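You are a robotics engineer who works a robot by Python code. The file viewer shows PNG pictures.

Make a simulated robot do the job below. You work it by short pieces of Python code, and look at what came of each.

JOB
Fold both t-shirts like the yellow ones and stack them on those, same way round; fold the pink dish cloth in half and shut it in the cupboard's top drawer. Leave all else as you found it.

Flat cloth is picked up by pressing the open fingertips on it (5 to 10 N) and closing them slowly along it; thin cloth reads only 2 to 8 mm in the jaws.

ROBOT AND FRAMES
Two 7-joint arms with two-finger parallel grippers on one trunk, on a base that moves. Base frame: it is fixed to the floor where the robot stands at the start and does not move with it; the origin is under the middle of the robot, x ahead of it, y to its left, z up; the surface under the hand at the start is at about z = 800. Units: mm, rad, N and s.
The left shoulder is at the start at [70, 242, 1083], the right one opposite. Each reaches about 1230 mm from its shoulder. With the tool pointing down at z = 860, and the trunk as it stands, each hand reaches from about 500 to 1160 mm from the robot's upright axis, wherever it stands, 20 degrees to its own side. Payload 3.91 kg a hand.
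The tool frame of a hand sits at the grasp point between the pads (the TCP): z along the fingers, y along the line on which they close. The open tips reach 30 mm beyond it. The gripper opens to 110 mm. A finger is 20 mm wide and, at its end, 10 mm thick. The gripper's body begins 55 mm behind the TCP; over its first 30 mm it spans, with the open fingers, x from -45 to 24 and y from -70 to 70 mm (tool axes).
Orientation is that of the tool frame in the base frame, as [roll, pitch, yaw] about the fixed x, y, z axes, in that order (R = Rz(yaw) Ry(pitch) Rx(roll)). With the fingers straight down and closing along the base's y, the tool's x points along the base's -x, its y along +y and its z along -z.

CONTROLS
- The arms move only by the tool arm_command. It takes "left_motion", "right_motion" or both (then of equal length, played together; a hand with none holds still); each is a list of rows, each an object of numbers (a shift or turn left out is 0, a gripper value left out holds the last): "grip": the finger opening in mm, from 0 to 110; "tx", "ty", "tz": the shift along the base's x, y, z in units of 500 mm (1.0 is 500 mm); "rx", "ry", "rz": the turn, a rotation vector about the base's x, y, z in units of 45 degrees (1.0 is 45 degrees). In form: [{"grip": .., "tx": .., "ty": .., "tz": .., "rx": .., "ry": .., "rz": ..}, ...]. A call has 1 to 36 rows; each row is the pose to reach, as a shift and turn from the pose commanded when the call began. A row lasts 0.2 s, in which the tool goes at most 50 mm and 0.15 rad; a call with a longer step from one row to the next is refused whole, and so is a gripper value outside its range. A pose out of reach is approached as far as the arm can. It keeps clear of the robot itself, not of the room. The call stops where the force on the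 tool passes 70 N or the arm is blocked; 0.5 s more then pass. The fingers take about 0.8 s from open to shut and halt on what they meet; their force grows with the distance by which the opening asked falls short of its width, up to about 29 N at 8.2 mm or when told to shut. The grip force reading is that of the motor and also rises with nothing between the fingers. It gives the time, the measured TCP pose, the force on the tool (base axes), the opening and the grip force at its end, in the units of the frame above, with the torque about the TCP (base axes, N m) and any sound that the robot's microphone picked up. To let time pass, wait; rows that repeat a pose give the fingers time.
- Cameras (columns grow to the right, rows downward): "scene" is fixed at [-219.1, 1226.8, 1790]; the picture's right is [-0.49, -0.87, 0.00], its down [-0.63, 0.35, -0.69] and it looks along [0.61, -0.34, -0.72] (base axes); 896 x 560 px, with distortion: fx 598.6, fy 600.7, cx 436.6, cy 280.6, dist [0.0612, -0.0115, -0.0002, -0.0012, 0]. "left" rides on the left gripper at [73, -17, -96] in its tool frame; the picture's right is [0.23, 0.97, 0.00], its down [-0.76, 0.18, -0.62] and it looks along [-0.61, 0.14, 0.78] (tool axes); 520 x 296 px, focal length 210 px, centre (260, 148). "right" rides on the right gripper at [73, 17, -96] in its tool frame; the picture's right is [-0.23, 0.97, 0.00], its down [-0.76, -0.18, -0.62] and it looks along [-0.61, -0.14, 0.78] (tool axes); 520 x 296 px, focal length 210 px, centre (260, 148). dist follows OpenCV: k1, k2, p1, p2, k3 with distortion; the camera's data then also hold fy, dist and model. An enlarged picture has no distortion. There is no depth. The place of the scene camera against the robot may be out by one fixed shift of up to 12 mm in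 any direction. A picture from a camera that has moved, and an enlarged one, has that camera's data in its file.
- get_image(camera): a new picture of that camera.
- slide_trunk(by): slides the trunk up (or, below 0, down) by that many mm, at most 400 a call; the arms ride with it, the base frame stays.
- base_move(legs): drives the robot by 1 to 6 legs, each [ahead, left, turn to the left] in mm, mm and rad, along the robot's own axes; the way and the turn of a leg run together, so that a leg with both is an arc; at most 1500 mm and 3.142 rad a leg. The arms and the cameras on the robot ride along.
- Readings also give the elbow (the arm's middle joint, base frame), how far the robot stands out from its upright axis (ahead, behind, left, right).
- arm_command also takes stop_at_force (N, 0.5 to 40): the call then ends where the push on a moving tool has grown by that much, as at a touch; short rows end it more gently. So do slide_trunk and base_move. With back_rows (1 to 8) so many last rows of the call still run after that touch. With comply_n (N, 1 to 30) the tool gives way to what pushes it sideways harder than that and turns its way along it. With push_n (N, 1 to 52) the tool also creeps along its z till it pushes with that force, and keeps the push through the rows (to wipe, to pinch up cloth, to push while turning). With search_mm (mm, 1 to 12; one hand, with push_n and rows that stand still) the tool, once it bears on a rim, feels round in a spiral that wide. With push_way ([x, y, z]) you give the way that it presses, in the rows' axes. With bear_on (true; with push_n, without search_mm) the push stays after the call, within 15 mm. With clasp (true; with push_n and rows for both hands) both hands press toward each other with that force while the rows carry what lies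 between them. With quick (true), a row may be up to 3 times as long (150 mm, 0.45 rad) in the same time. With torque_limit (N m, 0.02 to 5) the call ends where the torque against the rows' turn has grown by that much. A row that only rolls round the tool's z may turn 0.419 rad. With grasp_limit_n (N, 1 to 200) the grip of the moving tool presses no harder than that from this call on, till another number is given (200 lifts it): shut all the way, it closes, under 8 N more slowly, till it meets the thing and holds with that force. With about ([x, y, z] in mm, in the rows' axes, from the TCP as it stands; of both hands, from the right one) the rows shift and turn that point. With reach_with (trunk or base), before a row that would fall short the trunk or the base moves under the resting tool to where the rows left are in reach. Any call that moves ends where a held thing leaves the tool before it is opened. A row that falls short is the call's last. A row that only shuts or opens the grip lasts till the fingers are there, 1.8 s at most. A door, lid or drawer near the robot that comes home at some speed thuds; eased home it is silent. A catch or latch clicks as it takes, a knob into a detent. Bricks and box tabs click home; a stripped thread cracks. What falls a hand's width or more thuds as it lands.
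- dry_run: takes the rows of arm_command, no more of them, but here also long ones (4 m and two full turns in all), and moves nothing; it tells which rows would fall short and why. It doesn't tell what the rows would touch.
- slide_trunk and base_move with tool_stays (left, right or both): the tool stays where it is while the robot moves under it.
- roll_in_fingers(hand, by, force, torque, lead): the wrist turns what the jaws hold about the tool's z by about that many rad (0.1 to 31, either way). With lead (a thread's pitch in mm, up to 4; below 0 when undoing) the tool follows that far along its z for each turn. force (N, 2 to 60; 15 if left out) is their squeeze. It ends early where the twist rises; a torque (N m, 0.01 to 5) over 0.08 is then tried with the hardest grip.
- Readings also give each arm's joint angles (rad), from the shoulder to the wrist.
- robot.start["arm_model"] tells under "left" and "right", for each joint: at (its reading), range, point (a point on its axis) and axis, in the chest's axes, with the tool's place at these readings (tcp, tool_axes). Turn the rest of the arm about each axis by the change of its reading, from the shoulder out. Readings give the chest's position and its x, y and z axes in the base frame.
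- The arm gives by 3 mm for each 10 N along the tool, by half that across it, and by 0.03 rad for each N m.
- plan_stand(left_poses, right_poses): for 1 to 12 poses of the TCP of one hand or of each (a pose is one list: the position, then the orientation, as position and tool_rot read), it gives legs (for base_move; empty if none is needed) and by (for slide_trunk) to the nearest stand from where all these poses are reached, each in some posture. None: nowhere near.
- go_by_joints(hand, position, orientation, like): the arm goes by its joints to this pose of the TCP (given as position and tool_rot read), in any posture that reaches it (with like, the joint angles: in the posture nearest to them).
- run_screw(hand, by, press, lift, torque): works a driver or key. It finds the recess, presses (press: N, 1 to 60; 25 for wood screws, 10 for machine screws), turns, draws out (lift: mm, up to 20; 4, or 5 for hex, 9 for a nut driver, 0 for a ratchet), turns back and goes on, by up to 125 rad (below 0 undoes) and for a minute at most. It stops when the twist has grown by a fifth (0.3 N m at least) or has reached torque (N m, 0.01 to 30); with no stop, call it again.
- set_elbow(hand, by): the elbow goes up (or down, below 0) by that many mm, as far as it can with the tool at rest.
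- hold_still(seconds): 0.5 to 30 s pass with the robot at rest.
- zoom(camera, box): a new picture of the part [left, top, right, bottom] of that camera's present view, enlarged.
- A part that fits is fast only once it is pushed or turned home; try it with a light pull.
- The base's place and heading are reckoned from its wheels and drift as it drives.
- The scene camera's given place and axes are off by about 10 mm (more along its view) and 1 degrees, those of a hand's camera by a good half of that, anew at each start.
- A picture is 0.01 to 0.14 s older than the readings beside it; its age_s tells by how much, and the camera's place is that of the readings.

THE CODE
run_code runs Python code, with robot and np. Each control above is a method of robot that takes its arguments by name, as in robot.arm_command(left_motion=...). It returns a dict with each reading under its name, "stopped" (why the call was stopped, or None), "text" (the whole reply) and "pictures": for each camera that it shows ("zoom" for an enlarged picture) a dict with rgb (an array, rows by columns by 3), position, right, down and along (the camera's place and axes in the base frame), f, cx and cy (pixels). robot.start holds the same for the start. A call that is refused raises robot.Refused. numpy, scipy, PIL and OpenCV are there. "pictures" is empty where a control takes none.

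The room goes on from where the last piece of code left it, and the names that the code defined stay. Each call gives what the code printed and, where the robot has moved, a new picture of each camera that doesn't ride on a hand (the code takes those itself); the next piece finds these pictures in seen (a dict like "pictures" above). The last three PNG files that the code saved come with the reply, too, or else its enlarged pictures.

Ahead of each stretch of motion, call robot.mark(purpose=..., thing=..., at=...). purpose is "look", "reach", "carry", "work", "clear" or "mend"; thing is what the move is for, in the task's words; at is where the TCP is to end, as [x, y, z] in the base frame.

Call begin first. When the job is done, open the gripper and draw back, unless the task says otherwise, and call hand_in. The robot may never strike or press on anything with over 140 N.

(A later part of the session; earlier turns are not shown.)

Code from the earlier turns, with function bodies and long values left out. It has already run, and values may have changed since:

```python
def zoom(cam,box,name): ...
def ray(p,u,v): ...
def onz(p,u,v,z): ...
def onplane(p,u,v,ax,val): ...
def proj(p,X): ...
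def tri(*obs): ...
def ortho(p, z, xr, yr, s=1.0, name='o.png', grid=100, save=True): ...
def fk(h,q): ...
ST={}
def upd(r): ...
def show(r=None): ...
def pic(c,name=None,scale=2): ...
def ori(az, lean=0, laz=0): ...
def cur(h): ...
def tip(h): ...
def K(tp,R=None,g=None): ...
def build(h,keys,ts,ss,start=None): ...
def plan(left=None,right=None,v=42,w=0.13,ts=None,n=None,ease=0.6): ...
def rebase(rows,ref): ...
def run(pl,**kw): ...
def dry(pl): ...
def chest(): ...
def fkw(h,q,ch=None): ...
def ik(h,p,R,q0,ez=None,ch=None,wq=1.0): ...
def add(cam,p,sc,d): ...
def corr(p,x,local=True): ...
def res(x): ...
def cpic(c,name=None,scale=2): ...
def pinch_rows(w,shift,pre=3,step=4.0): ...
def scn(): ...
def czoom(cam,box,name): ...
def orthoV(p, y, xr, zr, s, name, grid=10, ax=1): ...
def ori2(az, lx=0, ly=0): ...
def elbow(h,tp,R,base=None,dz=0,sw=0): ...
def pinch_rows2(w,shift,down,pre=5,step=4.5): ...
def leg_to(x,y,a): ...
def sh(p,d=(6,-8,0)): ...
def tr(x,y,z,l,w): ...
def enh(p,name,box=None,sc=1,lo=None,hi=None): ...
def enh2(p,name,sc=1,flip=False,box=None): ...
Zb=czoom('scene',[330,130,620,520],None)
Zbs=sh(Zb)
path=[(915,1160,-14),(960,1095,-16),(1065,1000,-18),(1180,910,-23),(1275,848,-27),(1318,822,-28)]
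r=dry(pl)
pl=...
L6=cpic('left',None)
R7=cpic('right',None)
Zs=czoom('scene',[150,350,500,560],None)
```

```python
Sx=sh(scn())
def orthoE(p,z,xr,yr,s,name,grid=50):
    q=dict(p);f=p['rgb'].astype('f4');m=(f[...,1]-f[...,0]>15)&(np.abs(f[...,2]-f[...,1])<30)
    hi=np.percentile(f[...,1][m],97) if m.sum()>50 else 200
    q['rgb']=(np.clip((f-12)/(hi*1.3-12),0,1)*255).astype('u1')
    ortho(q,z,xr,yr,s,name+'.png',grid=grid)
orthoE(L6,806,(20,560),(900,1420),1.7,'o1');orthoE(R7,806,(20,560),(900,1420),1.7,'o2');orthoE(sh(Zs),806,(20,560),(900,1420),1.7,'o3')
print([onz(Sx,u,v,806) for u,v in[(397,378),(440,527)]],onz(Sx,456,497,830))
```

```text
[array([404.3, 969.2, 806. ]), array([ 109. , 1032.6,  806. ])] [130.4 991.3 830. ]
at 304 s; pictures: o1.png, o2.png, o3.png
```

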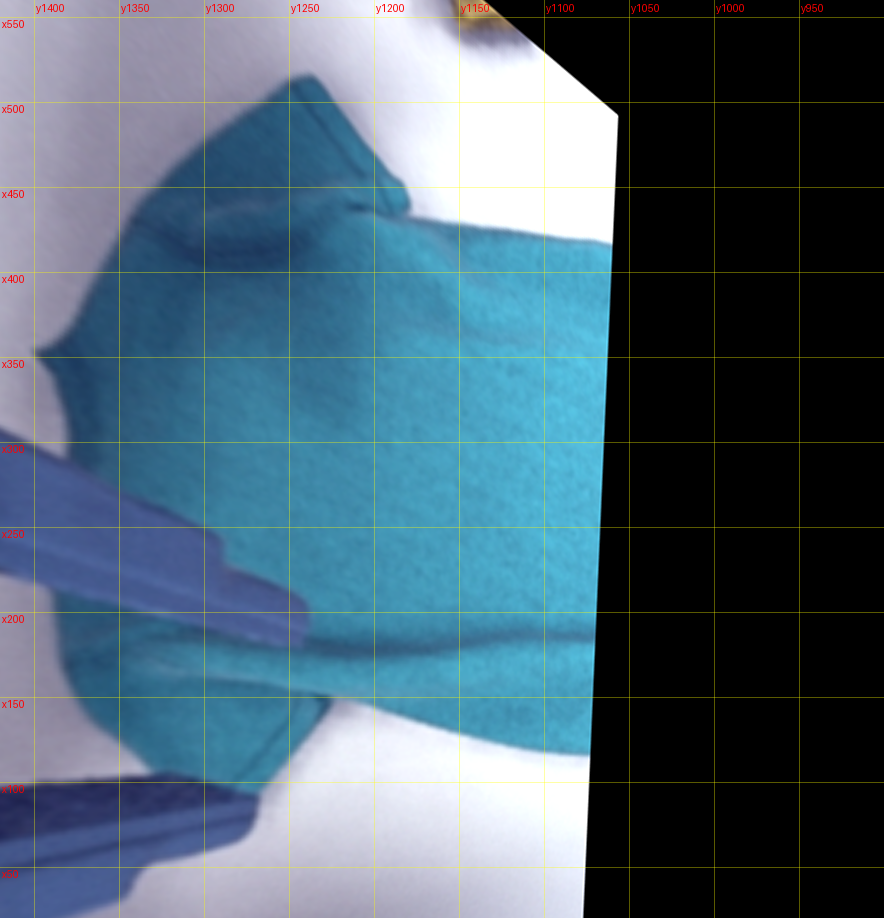

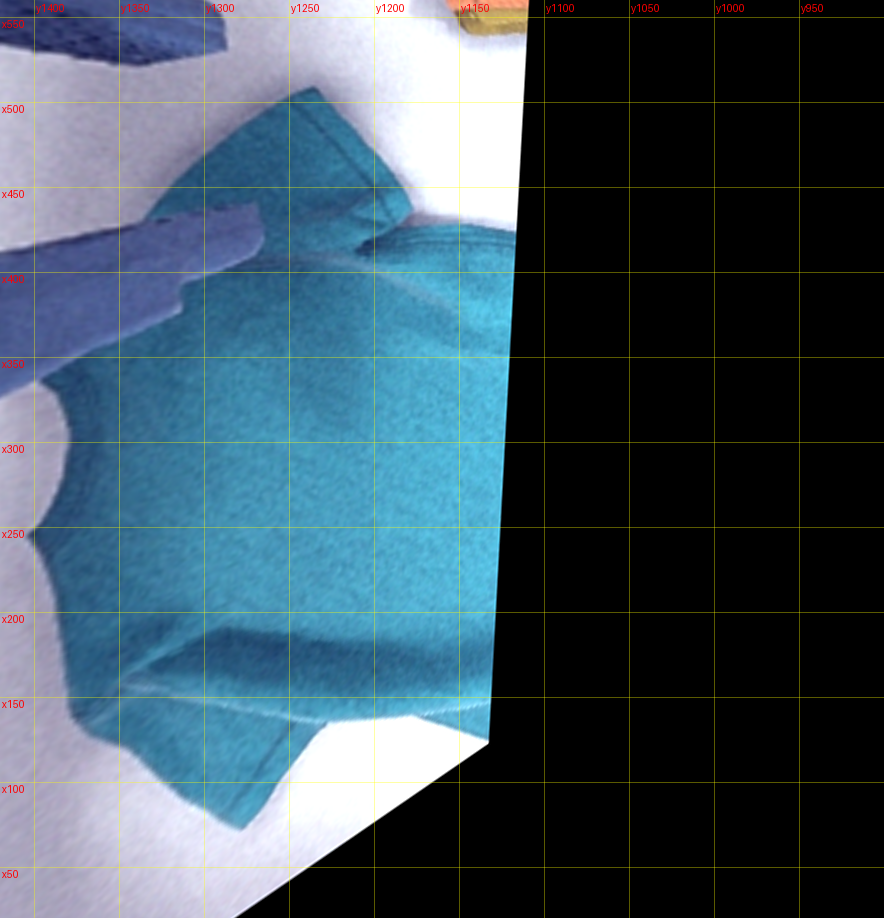

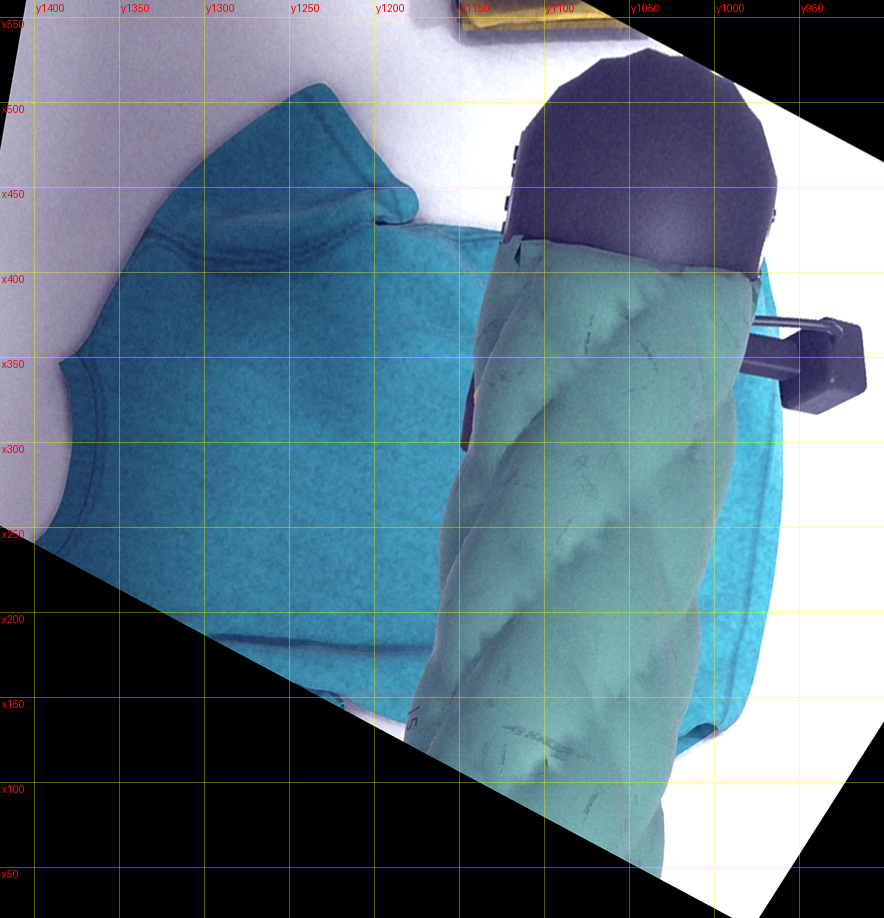

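```python
O=np.array([295,1395.]);th=np.radians(7);U=np.array([np.cos(th),-np.sin(th)]);V=np.array([np.sin(th),np.cos(th)])
def sf(u,v,z): return [*(O+u*U+v*V),z]
def uv(p): return np.array([(np.array(p[:2])-O)@U,(np.array(p[:2])-O)@V])
robot.mark(purpose='reach',thing='teal t-shirt, right side',at=[380,985,900])
run(plan(left=[K([250,1010,990],ori(83),32),K([370,990,900])],right=[K([480,1215,950],ori(88),32),K([476,1240,870],ori(83))])); show()
L6=cpic('left',None);R7=cpic('right',None)
enh2(L6,'z1',2);enh2(R7,'z2',2);orthoE(L6,806,(20,560),(900,1420),1.7,'o1')
```

```text
>> ["left joints allow a turn about the tool's z of: [4.887, -0.873]", "right joints allow a turn about the tool's z of: [2.618, -3.491]"]
left [369.9 989.7 929.9] [3.14, -0.0, -1.69] F [0.6 0.6 0.1] g 30.3 0.1 elb [-71.0, 1207.0, 1222.0] q [1.66, 0.43, -1.78, 2.01, 1.57, -1.38, 2.02]
right [ 475.8 1240.4  899.1] [-3.14, 0.0, -1.7] F [0.1 0.1 0.2] g 30.4 0.1 elb [634.0, 783.0, 1252.0] q [1.73, 0.34, -1.99, 1.39, 1.78, -1.24, 0.56]
t 307.3 stopped None base [-4.4, 488.3, 1.016] chest [1.1, 500.6, 1183.5]
at 307 s; pictures: scene, z1.png, z2.png, o1.png
```

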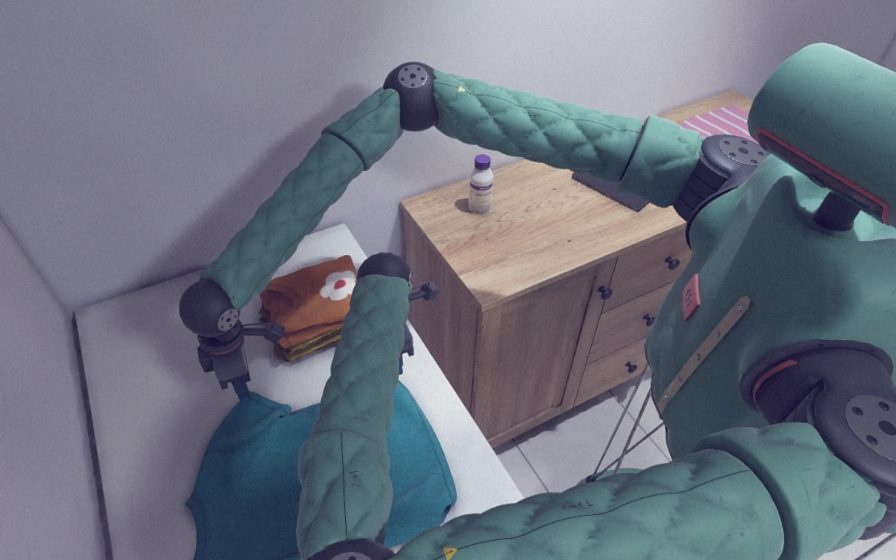

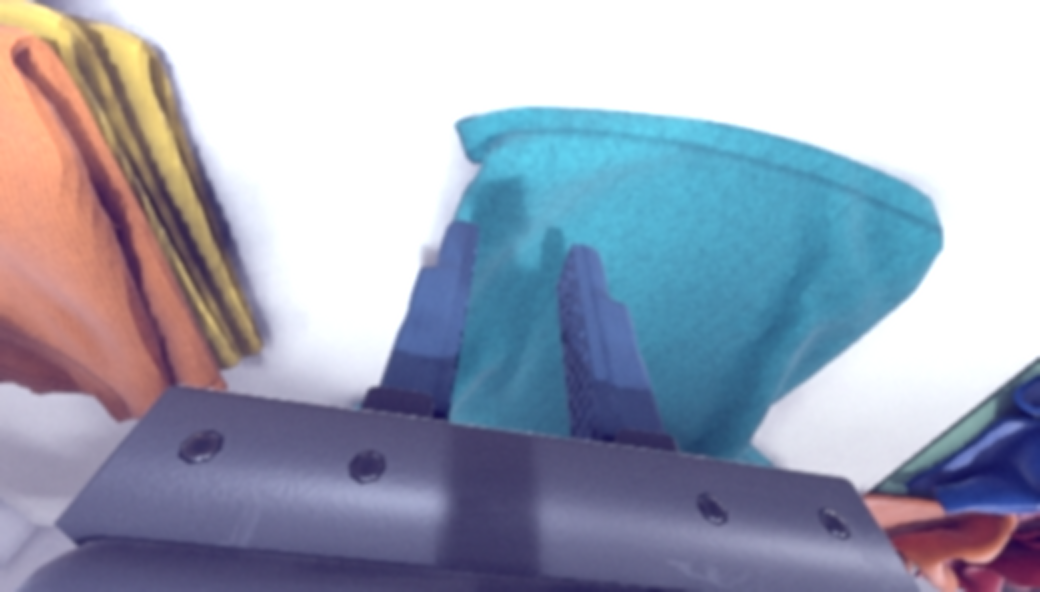

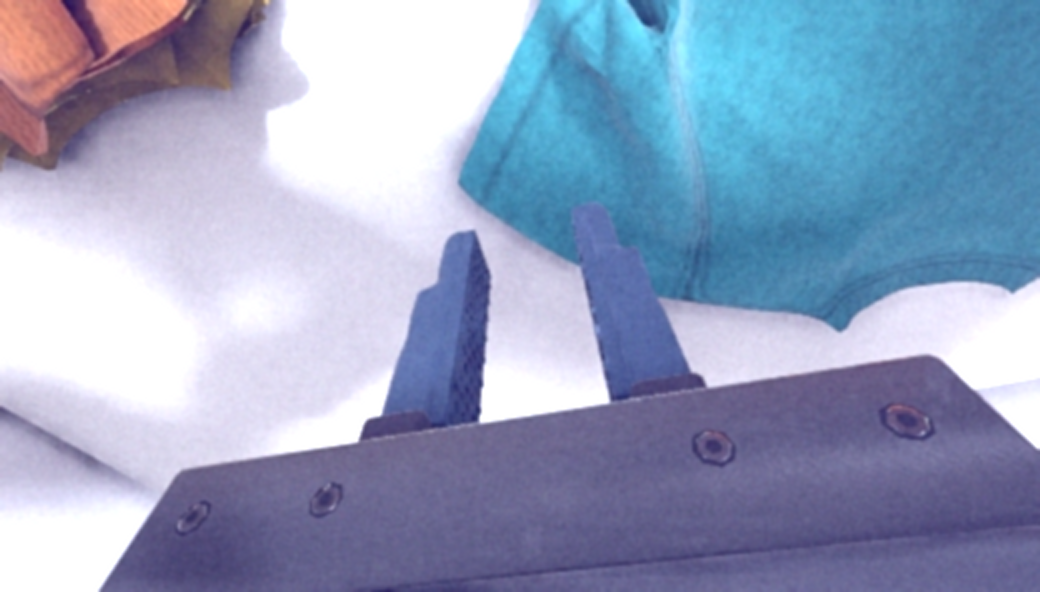

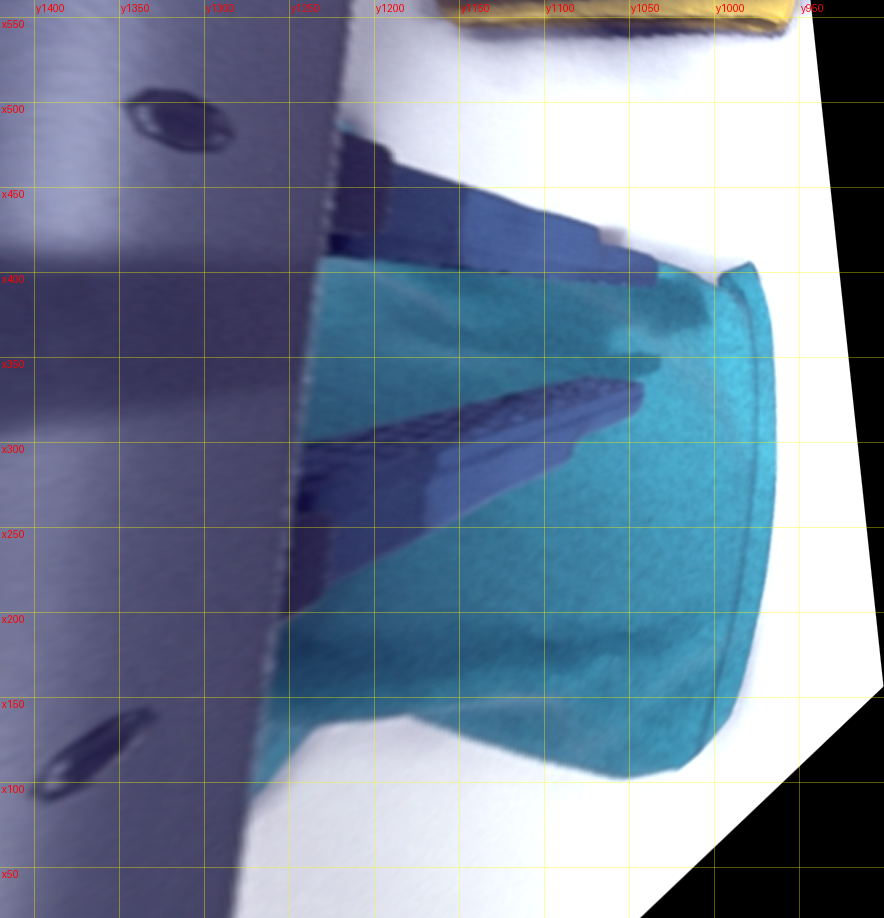

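```python
Za=czoom('scene',[395,440,475,550],None); enh2(Za,'z1',1.4)
Zb=czoom('left',[210,35,310,110],None); enh2(Zb,'z2',2)
Zc=czoom('left',[380,50,500,170],None); enh2(Zc,'z3',2)
```

```text
at 307 s; pictures: z1.png, z2.png, z3.png
```

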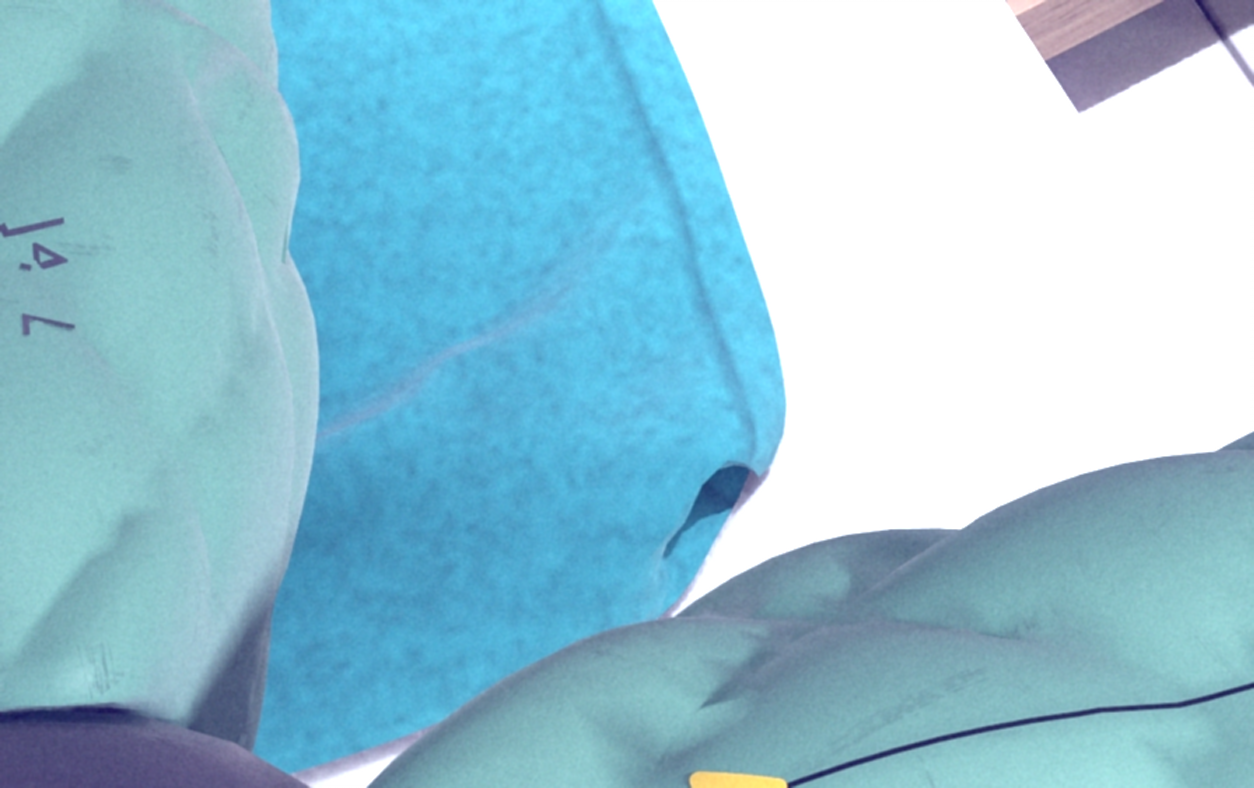

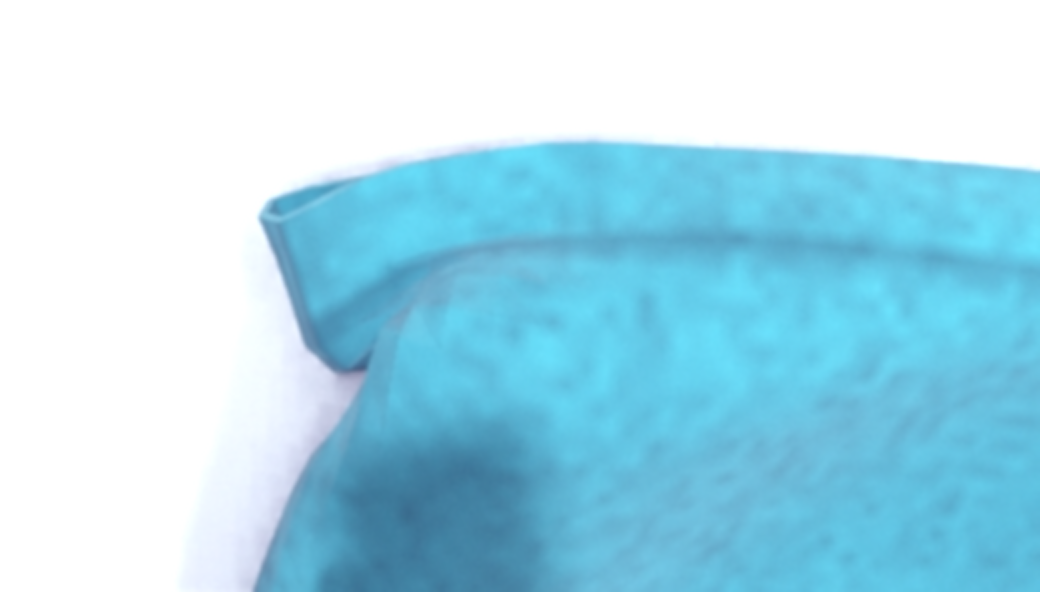

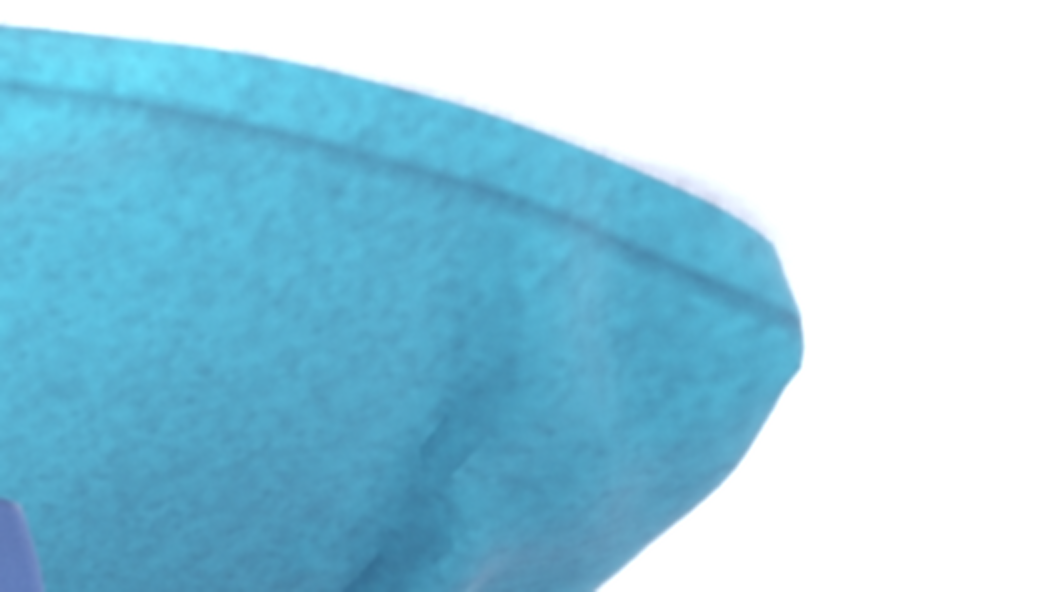

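```python
robot.mark(purpose='mend',thing='teal t-shirt, tucked hem',at=[410,975,890])
Lprev=Zb
pl=plan(left=[K([250,985,915],ori2(65,5,5)),K([140,975,900],ori2(50,10,5),36)],right=[K([470,1130,915],ori2(100,0,5)),K([412,965,870],ori2(120,-8,10),36)])
dry(pl);run(pl); show()
L6=cpic('left',None);R7=cpic('right',None)
enh2(L6,'z1',2);enh2(R7,'z2',2)
```

```text
dry 9 rows: every row is in reach
>> ["left joints allow a turn about the tool's z of: [4.712, -1.571]", "right joints allow a turn about the tool's z of: [2.618, -3.142]"]
left [135.2 972.7 929.3] [-3.06, 0.18, -2.27] F [ 0.4  0.6 -0.2] g 36.3 0.1 elb [-326.0, 1196.0, 1222.0] q [1.71, 0.9, -1.9, 2.52, 1.26, -1.28, 1.51]
right [416.7 959.7 899.7] [3.11, 0.22, -1.04] F [0.4 0.2 0.3] g 36.4 0.0 elb [753.0, 568.0, 1260.0] q [1.8, 0.79, -2.04, 2.18, 1.48, -1.01, 0.3]
t 309.6 stopped None base [-4.4, 488.3, 1.016] chest [-1.0, 498.0, 1183.9]
at 310 s; pictures: scene, z1.png, z2.png
```

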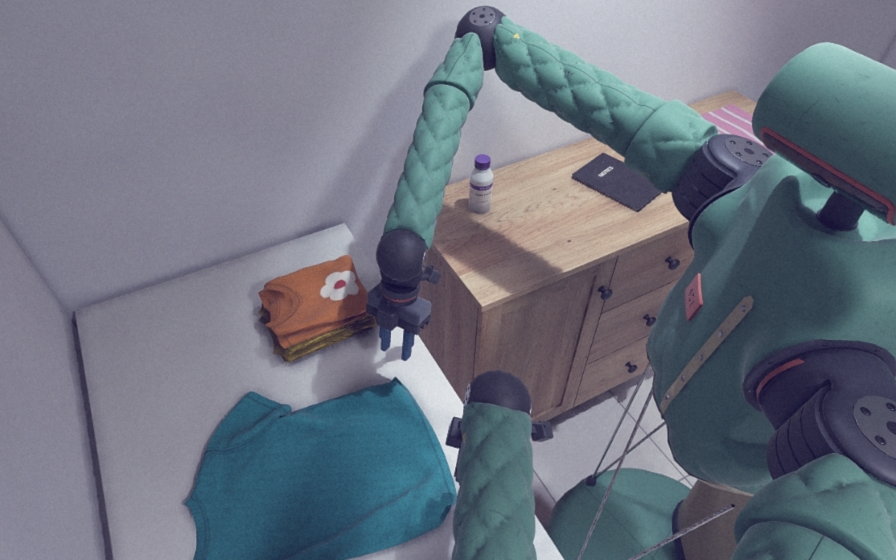

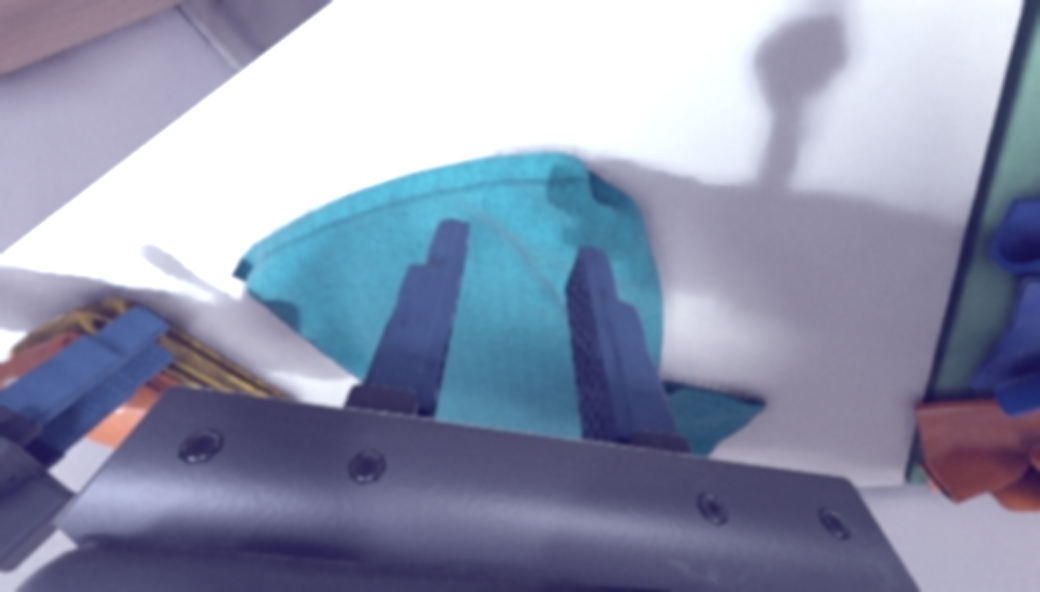

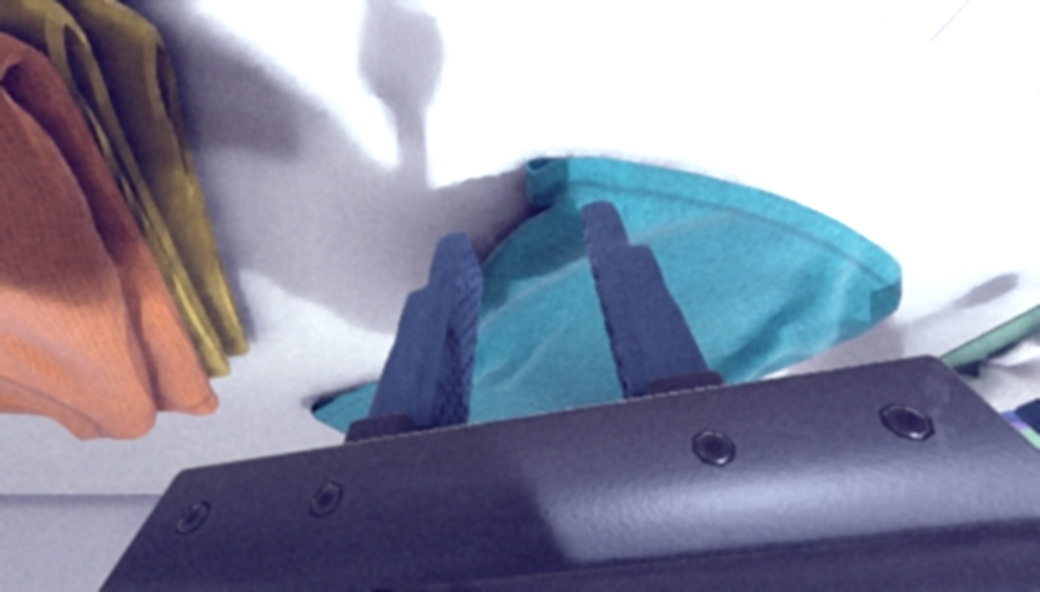

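```python
Zr=czoom('right',[235,55,325,125],None); enh2(Zr,'z1',2)
Za=czoom('scene',[360,360,430,420],None); enh2(Za,'z2',1.2)
print('tab tip',tri((Lprev,265/2,215/2),(R7,528/2,165/2),(L6,233/2,273/2)))
print('tab root',tri((Lprev,335/2,370/2),(R7,532/2,204/2)))
print('hem',tri((Lprev,420/2,160/2),(R7,570/2,157/2)))
```

```text
tab tip (array([404.2, 975.5, 810.7]), [2.0, 2.1, 0.3])
tab root (array([394.7, 996.5, 807.8]), [1.2, 1.2])
hem (array([385.2, 969.2, 804.8]), [1.5, 1.5])
at 310 s; pictures: z1.png, z2.png
```

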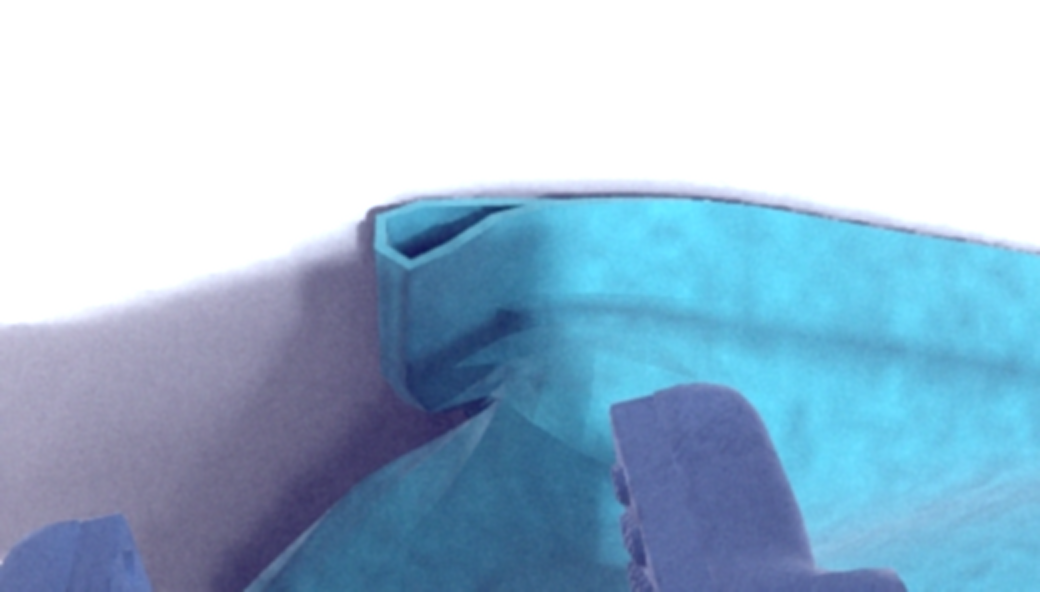

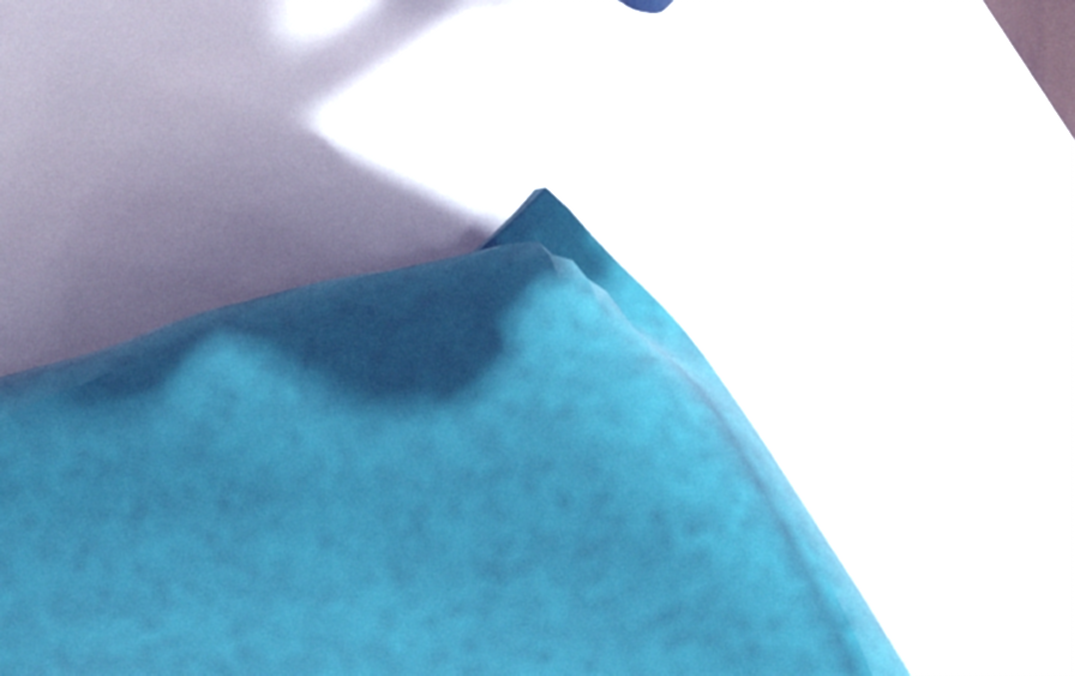

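```python
run(plan(right=[K([397,977,835],ori2(110,-2,3),32),K([394,980,811],ori(108))],v=25))
r=upd(robot.arm_command(right_motion=pinch_rows(32,[0,0],pre=6),push_n=6)); show()
R7=cpic('right',None);enh2(R7,'z2',2)
if ST['right_grip_width']>1:
    pl=plan(right=[K([402,972,850],ori2(105,-5,5)),K([405,985,940],ori2(100,-12,8)),K([395,1020,1020],ori2(100,-15,8))],
            left=[K([125,975,905],ori2(40,18,5)),K([95,985,905],ori2(25,30,5)),K([70,1000,900],ori2(10,42,0),60)],v=25)
    dry(pl);run(pl);show()
    L6=cpic('left',None);enh2(L6,'z1',2)
```

```text
>> ["right joints allow a turn about the tool's z of: [2.443, -3.491]"]
left [134.6 972.7 929.6] [-3.06, 0.18, -2.27] F [ 0.4  0.6 -0.5] g 36.3 0.0 elb [-325.0, 1196.0, 1222.0] q [1.7, 0.9, -1.9, 2.52, 1.25, -1.28, 1.51]
right [393.3 980.9 832.5] [3.13, 0.0, -1.25] F [0.2 0.  5.9] g 2.6 28.8 elb [719.0, 661.1, 1243.0] q [1.74, 0.61, -2.09, 2.07, 1.48, -1.13, 0.57]
t 315.4 stopped None base [-4.4, 488.3, 1.016] chest [-1.7, 498.3, 1184.7]
dry 12 rows: left hand would fall short: row 2, 3, 4, 5, 6, 7, 8, 9, 10, 11, 12 (row 2: joint 4 at its end (1 is at the shoulder); short by 9.0 mm and 0.087 rad; the last pose is in reach with the trunk moved by 100.0 mm; with reach_with the robot looks for a place from which the rows are in reach)
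>> ['left hand out of reach, approached as far as the arm can: row 2 (row 2: joint 4 at its end (1 is at the shoulder); short by 9.0 mm and 0.087 rad)', "left joints allow a turn about the tool's z of: [4.538, -1.571]", "right joints allow a turn about the tool's z of: [2.443, -3.491]"]
left [132.9 974.5 930.7] [-3.05, 0.19, -2.3] F [0. 1. 0.] g 36.3 0.1 elb [-335.0, 1193.0, 1221.0] q [1.7, 0.92, -1.9, 2.52, 1.24, -1.27, 1.47]
right [400.2 971.7 854.9] [3.11, 0.06, -1.28] F [0.4 0.4 0.3] g 2.6 29.5 elb [732.0, 632.0, 1247.0] q [1.75, 0.67, -2.07, 2.12, 1.47, -1.1, 0.59]
t 316.3 stopped None base [-4.4, 488.3, 1.016] chest [-1.1, 497.7, 1184.6]
at 316 s; pictures: scene, z2.png, z1.png
```

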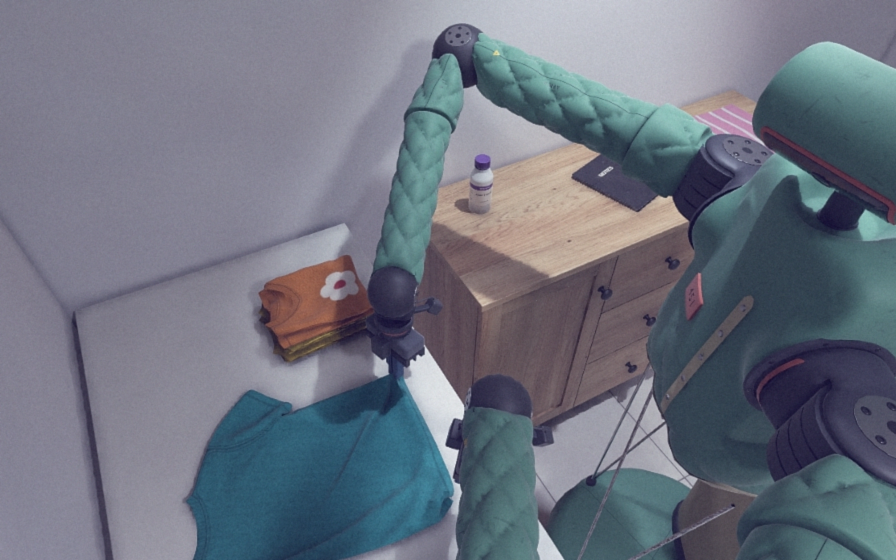

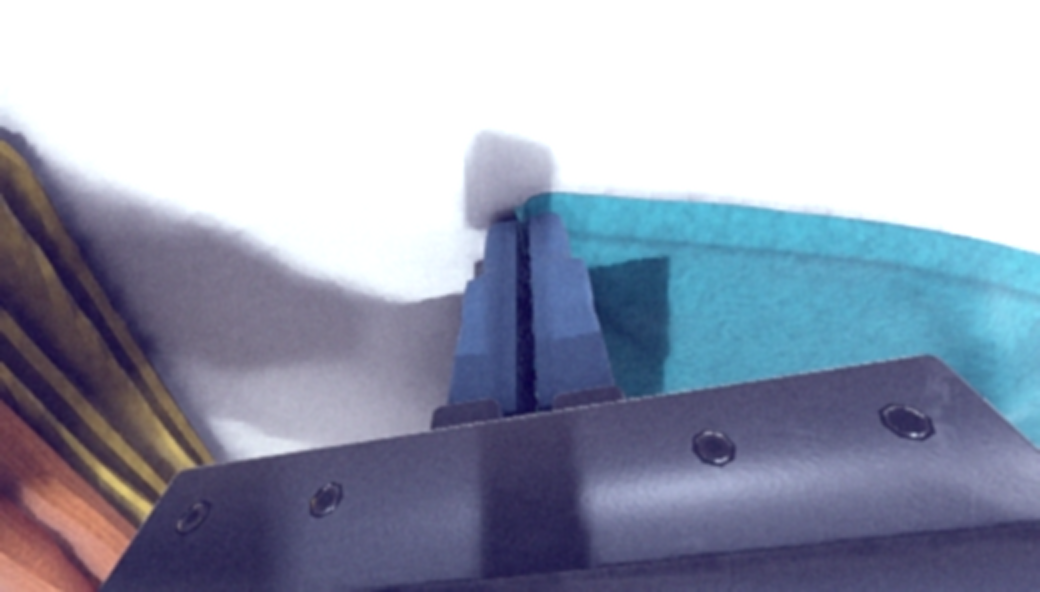

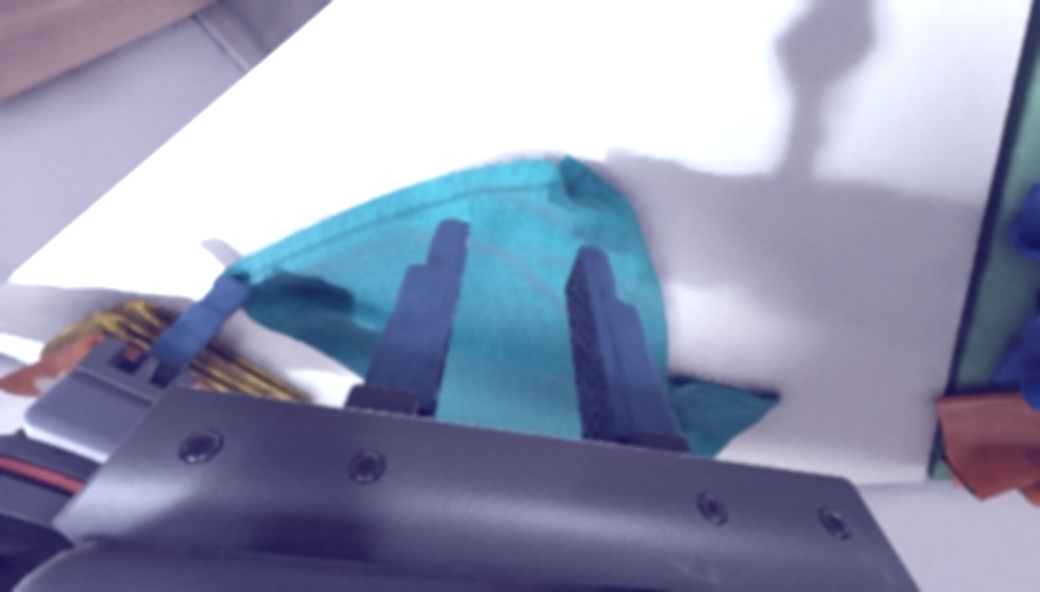

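```python
r=upd(robot.base_move(legs=[[0,0,0.30]],tool_stays='both')); show()
pl=plan(right=[K([405,975,900],ori2(102,-8,5)),K([400,995,970],ori2(100,-12,8)),K([390,1030,1030],ori2(100,-15,8))],
        left=[K([125,975,905],ori2(40,18,5)),K([100,980,905],ori2(28,28,3)),K([80,990,900],ori2(15,38,0),60)],v=25)
r=dry(pl)
if 'every row' in r['text']:
    run(pl);show()
    L6=cpic('left',None);enh2(L6,'z1',2)
    Za=czoom('scene',[280,300,500,560],None); enh2(Za,'z2',1.4)
```

```text
left [131.3 975.1 930.3] [-3.04, 0.19, -2.29] F [ 0.4  0.7 -0.3] g 36.3 0.0 elb [-362.0, 1139.0, 1229.0] q [1.68, 0.58, -1.84, 2.37, 1.3, -1.22, 1.36]
right [398.9 974.2 854.3] [3.11, 0.06, -1.28] F [0.2 0.2 0.3] g 2.6 28.8 elb [761.0, 659.0, 1235.0] q [1.82, 1.06, -2.17, 2.28, 1.38, -1.13, 0.67]
t 319.6 stopped None base [0.7, 485.8, 1.318] chest [-1.3, 498.3, 1185.2]
dry 12 rows: every row is in reach
>> ["left joints allow a turn about the tool's z of: [4.363, -2.618]", "right joints allow a turn about the tool's z of: [2.443, -3.491]"]
left [ 60.1 989.8 923.3] [-2.94, 0.63, -2.81] F [ 0.4  1.1 -0.2] g 60.3 0.1 elb [-542.0, 1056.0, 1187.0] q [1.61, 0.94, -1.9, 2.47, 1.13, -0.73, 0.6]
right [ 396.6 1025.7 1058.9] [2.91, 0.18, -1.4] F [ 0.3  0.3 -0.1] g 2.6 29.0 elb [766.0, 611.0, 1286.0] q [2.02, 1.13, -1.96, 2.21, 1.82, -1.19, 0.57]
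t 323.2 stopped None base [0.7, 485.8, 1.318] chest [-2.9, 497.7, 1185.0]
at 324 s; pictures: scene, z1.png, z2.png
```

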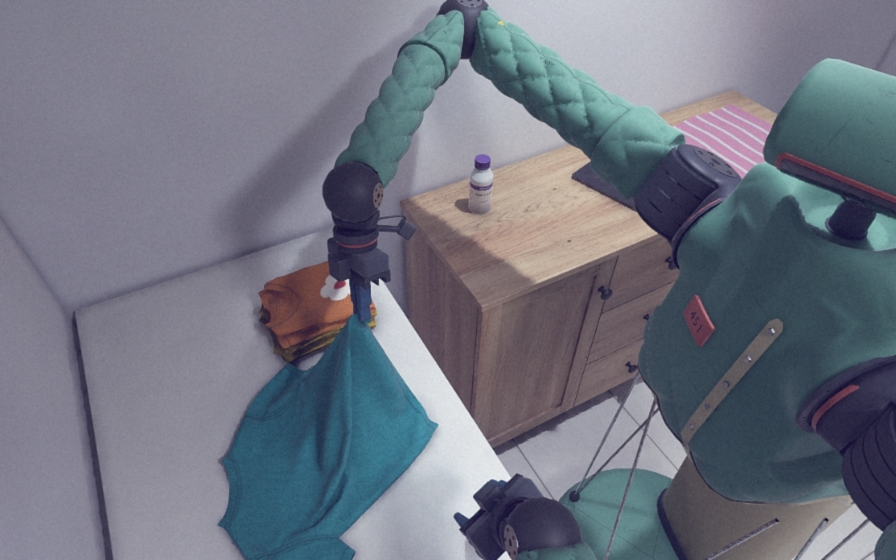

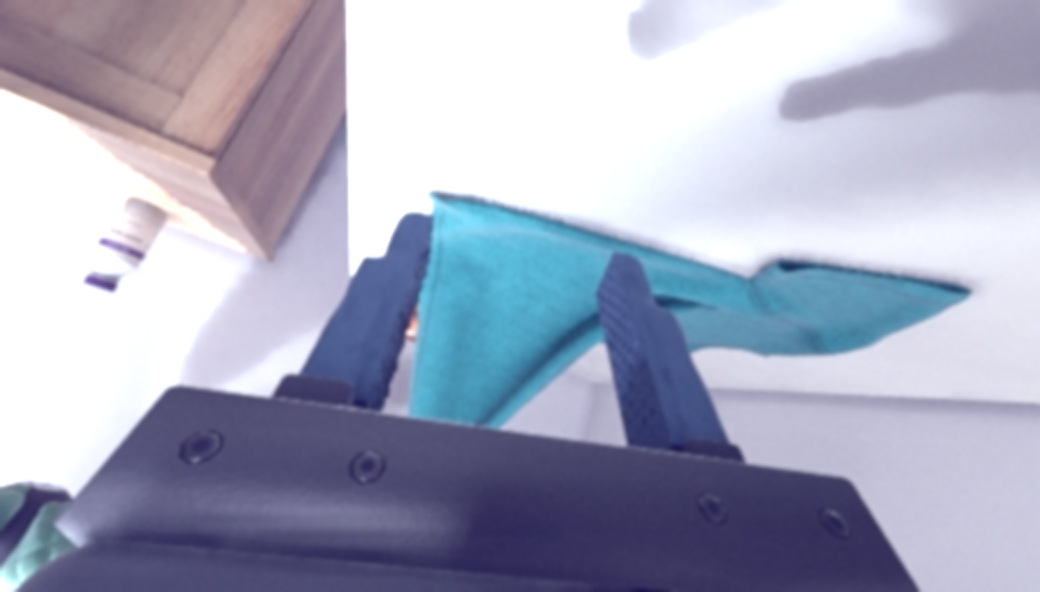

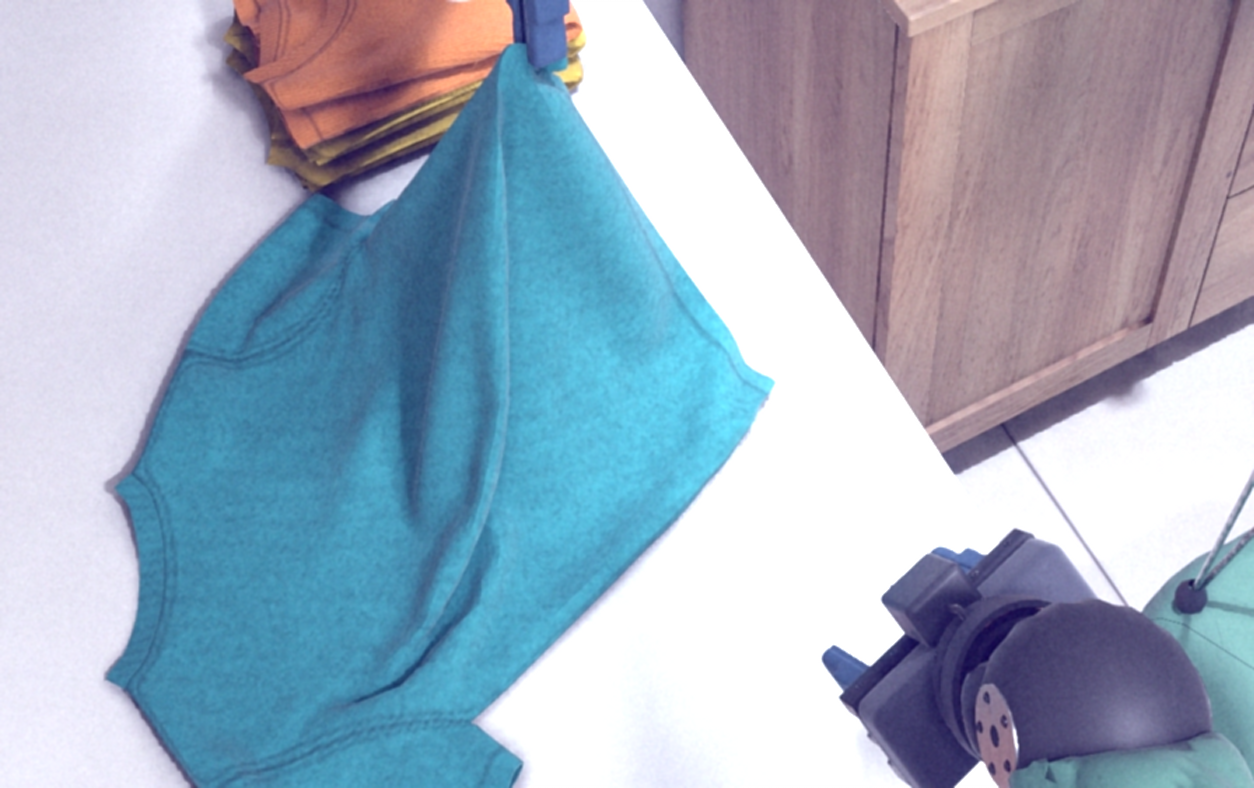

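```python
show()
ps=scn()
pl_=cpic('left','L.png')
pr_=cpic('right','R.png')
z=czoom('scene',[130,300,530,560],'Z.png')
```

```text
left [ 60.1 989.8 923.3] [-2.94, 0.63, -2.81] F [ 0.4  1.1 -0.2] g 60.3 0.1 elb [-542.0, 1056.0, 1187.0] q [1.61, 0.94, -1.9, 2.47, 1.13, -0.73, 0.6]
right [ 396.6 1025.7 1058.9] [2.91, 0.18, -1.4] F [ 0.3  0.3 -0.1] g 2.6 29.0 elb [766.0, 611.0, 1286.0] q [2.02, 1.13, -1.96, 2.21, 1.82, -1.19, 0.57]
t 323.2 stopped None base [0.7, 485.8, 1.318] chest [-2.9, 497.7, 1185.0]
at 324 s; pictures: L.png.png, R.png.png, Z.png.png
```

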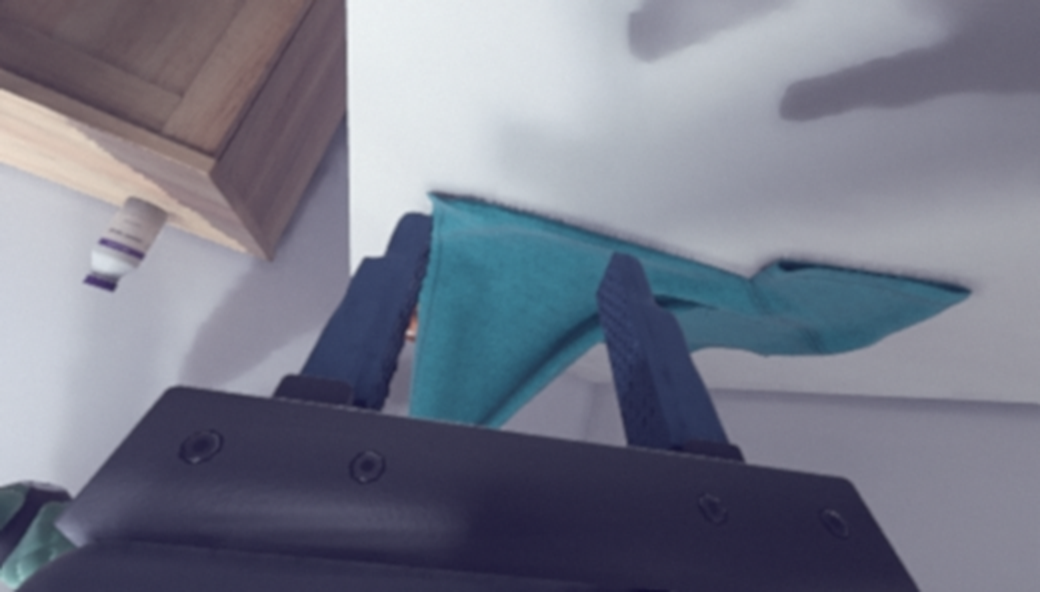

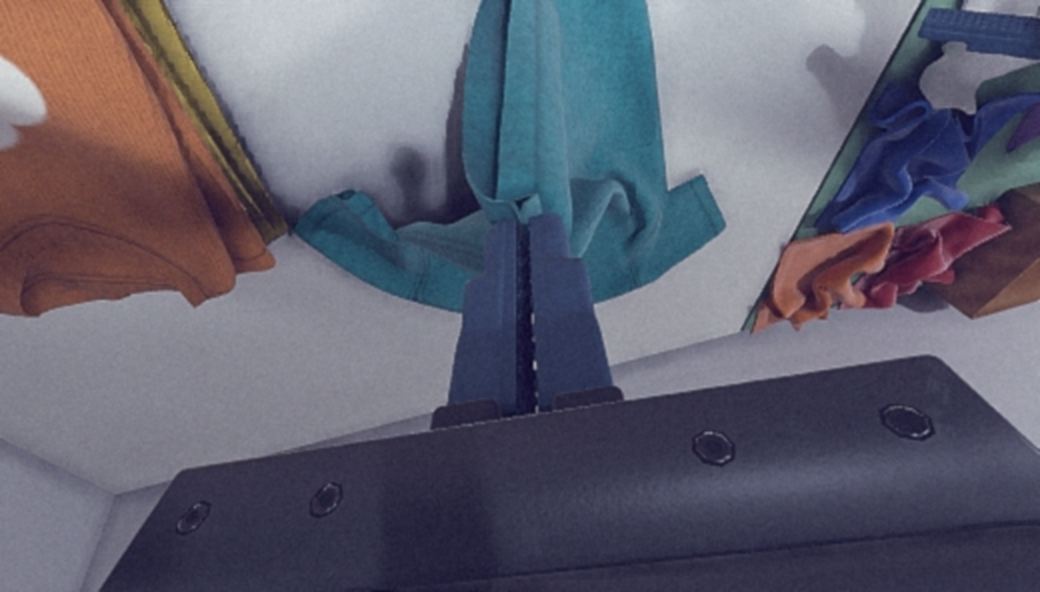

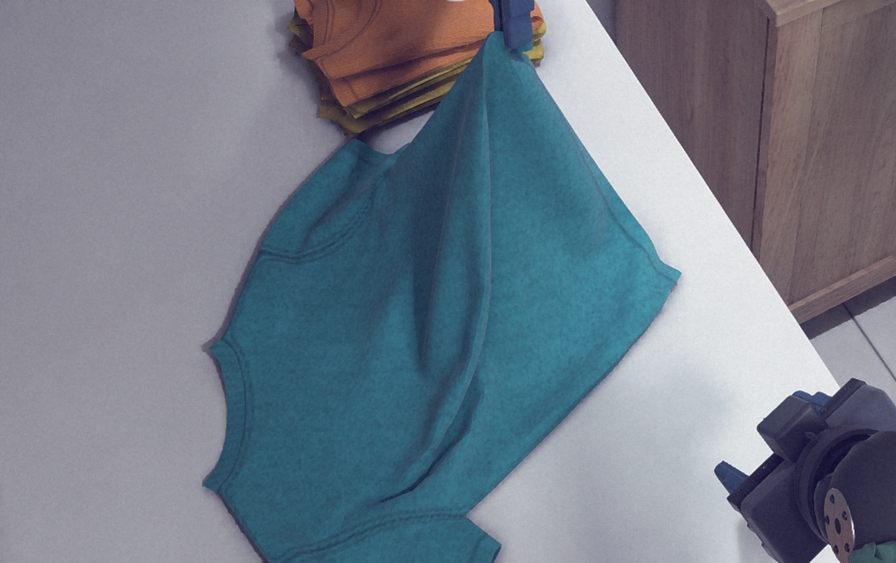

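```python
print(z.keys())
print(z['rgb'].shape, z['f'], z['cx'], z['cy'])
for zz in (803,806,815):
    print(zz, 'scene', onz(z,681,272,zz).round(), 'left', onz(pl_,433/2,194/2,zz).round())
try:
    print(tri((z,681,272),(pl_,433/2,194/2)))
except Exception as e: print(e)
for nm,(u,v) in dict(colR=(207,347),colL=(204,485),slR=(357,138),slL_in=(499,543),pitL=(467,515)).items():
    print(nm,onz(z,u,v,806).round())
for nm,(u,v) in dict(sl_tip=(970,291),sl_in=(778,262),pit=(750,280),colL=(770,355)).items():
    print(nm,onz(pl_,u/2,v/2,806).round())
for nm,(u,v) in dict(slL_tip=(725,228),slL_in=(703,175),pit=(665,192),slR=(293,228),stackc=(288,228)).items():
    print(nm,onz(pr_,u/2,v/2,806).round())
ortho(ps,805,(-100,800),(850,1520),1.0,'o.png',100)
```

```text
dict_keys(['position', 'right', 'down', 'along', 'f', 'cx', 'cy', 'age_s', 'rgb'])
(563, 896, 3) 1318.2 677.2 -42.1
803 scene [271. 953. 803.] left [278. 956. 803.]
806 scene [269. 954. 806.] left [272. 956. 806.]
815 scene [265. 957. 815.] left [252. 956. 815.]
(array([267.9, 955.5, 808.1]), [0.8, 0.8])
colR [ 389. 1324.  806.]
colL [ 278. 1354.  806.]
slR [ 533. 1150.  806.]
slL_in [ 135. 1176.  806.]
pitL [ 165. 1189.  806.]
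sl_tip [  79. 1261.  806.]
sl_in [ 140. 1179.  806.]
pit [ 174. 1193.  806.]
colL [ 283. 1353.  806.]
slL_tip [  76. 1257.  806.]
slL_in [ 133. 1176.  806.]
pit [ 174. 1188.  806.]
slR [ 532. 1154.  806.]
stackc [ 536. 1153.  806.]
at 324 s; pictures: o.png
```

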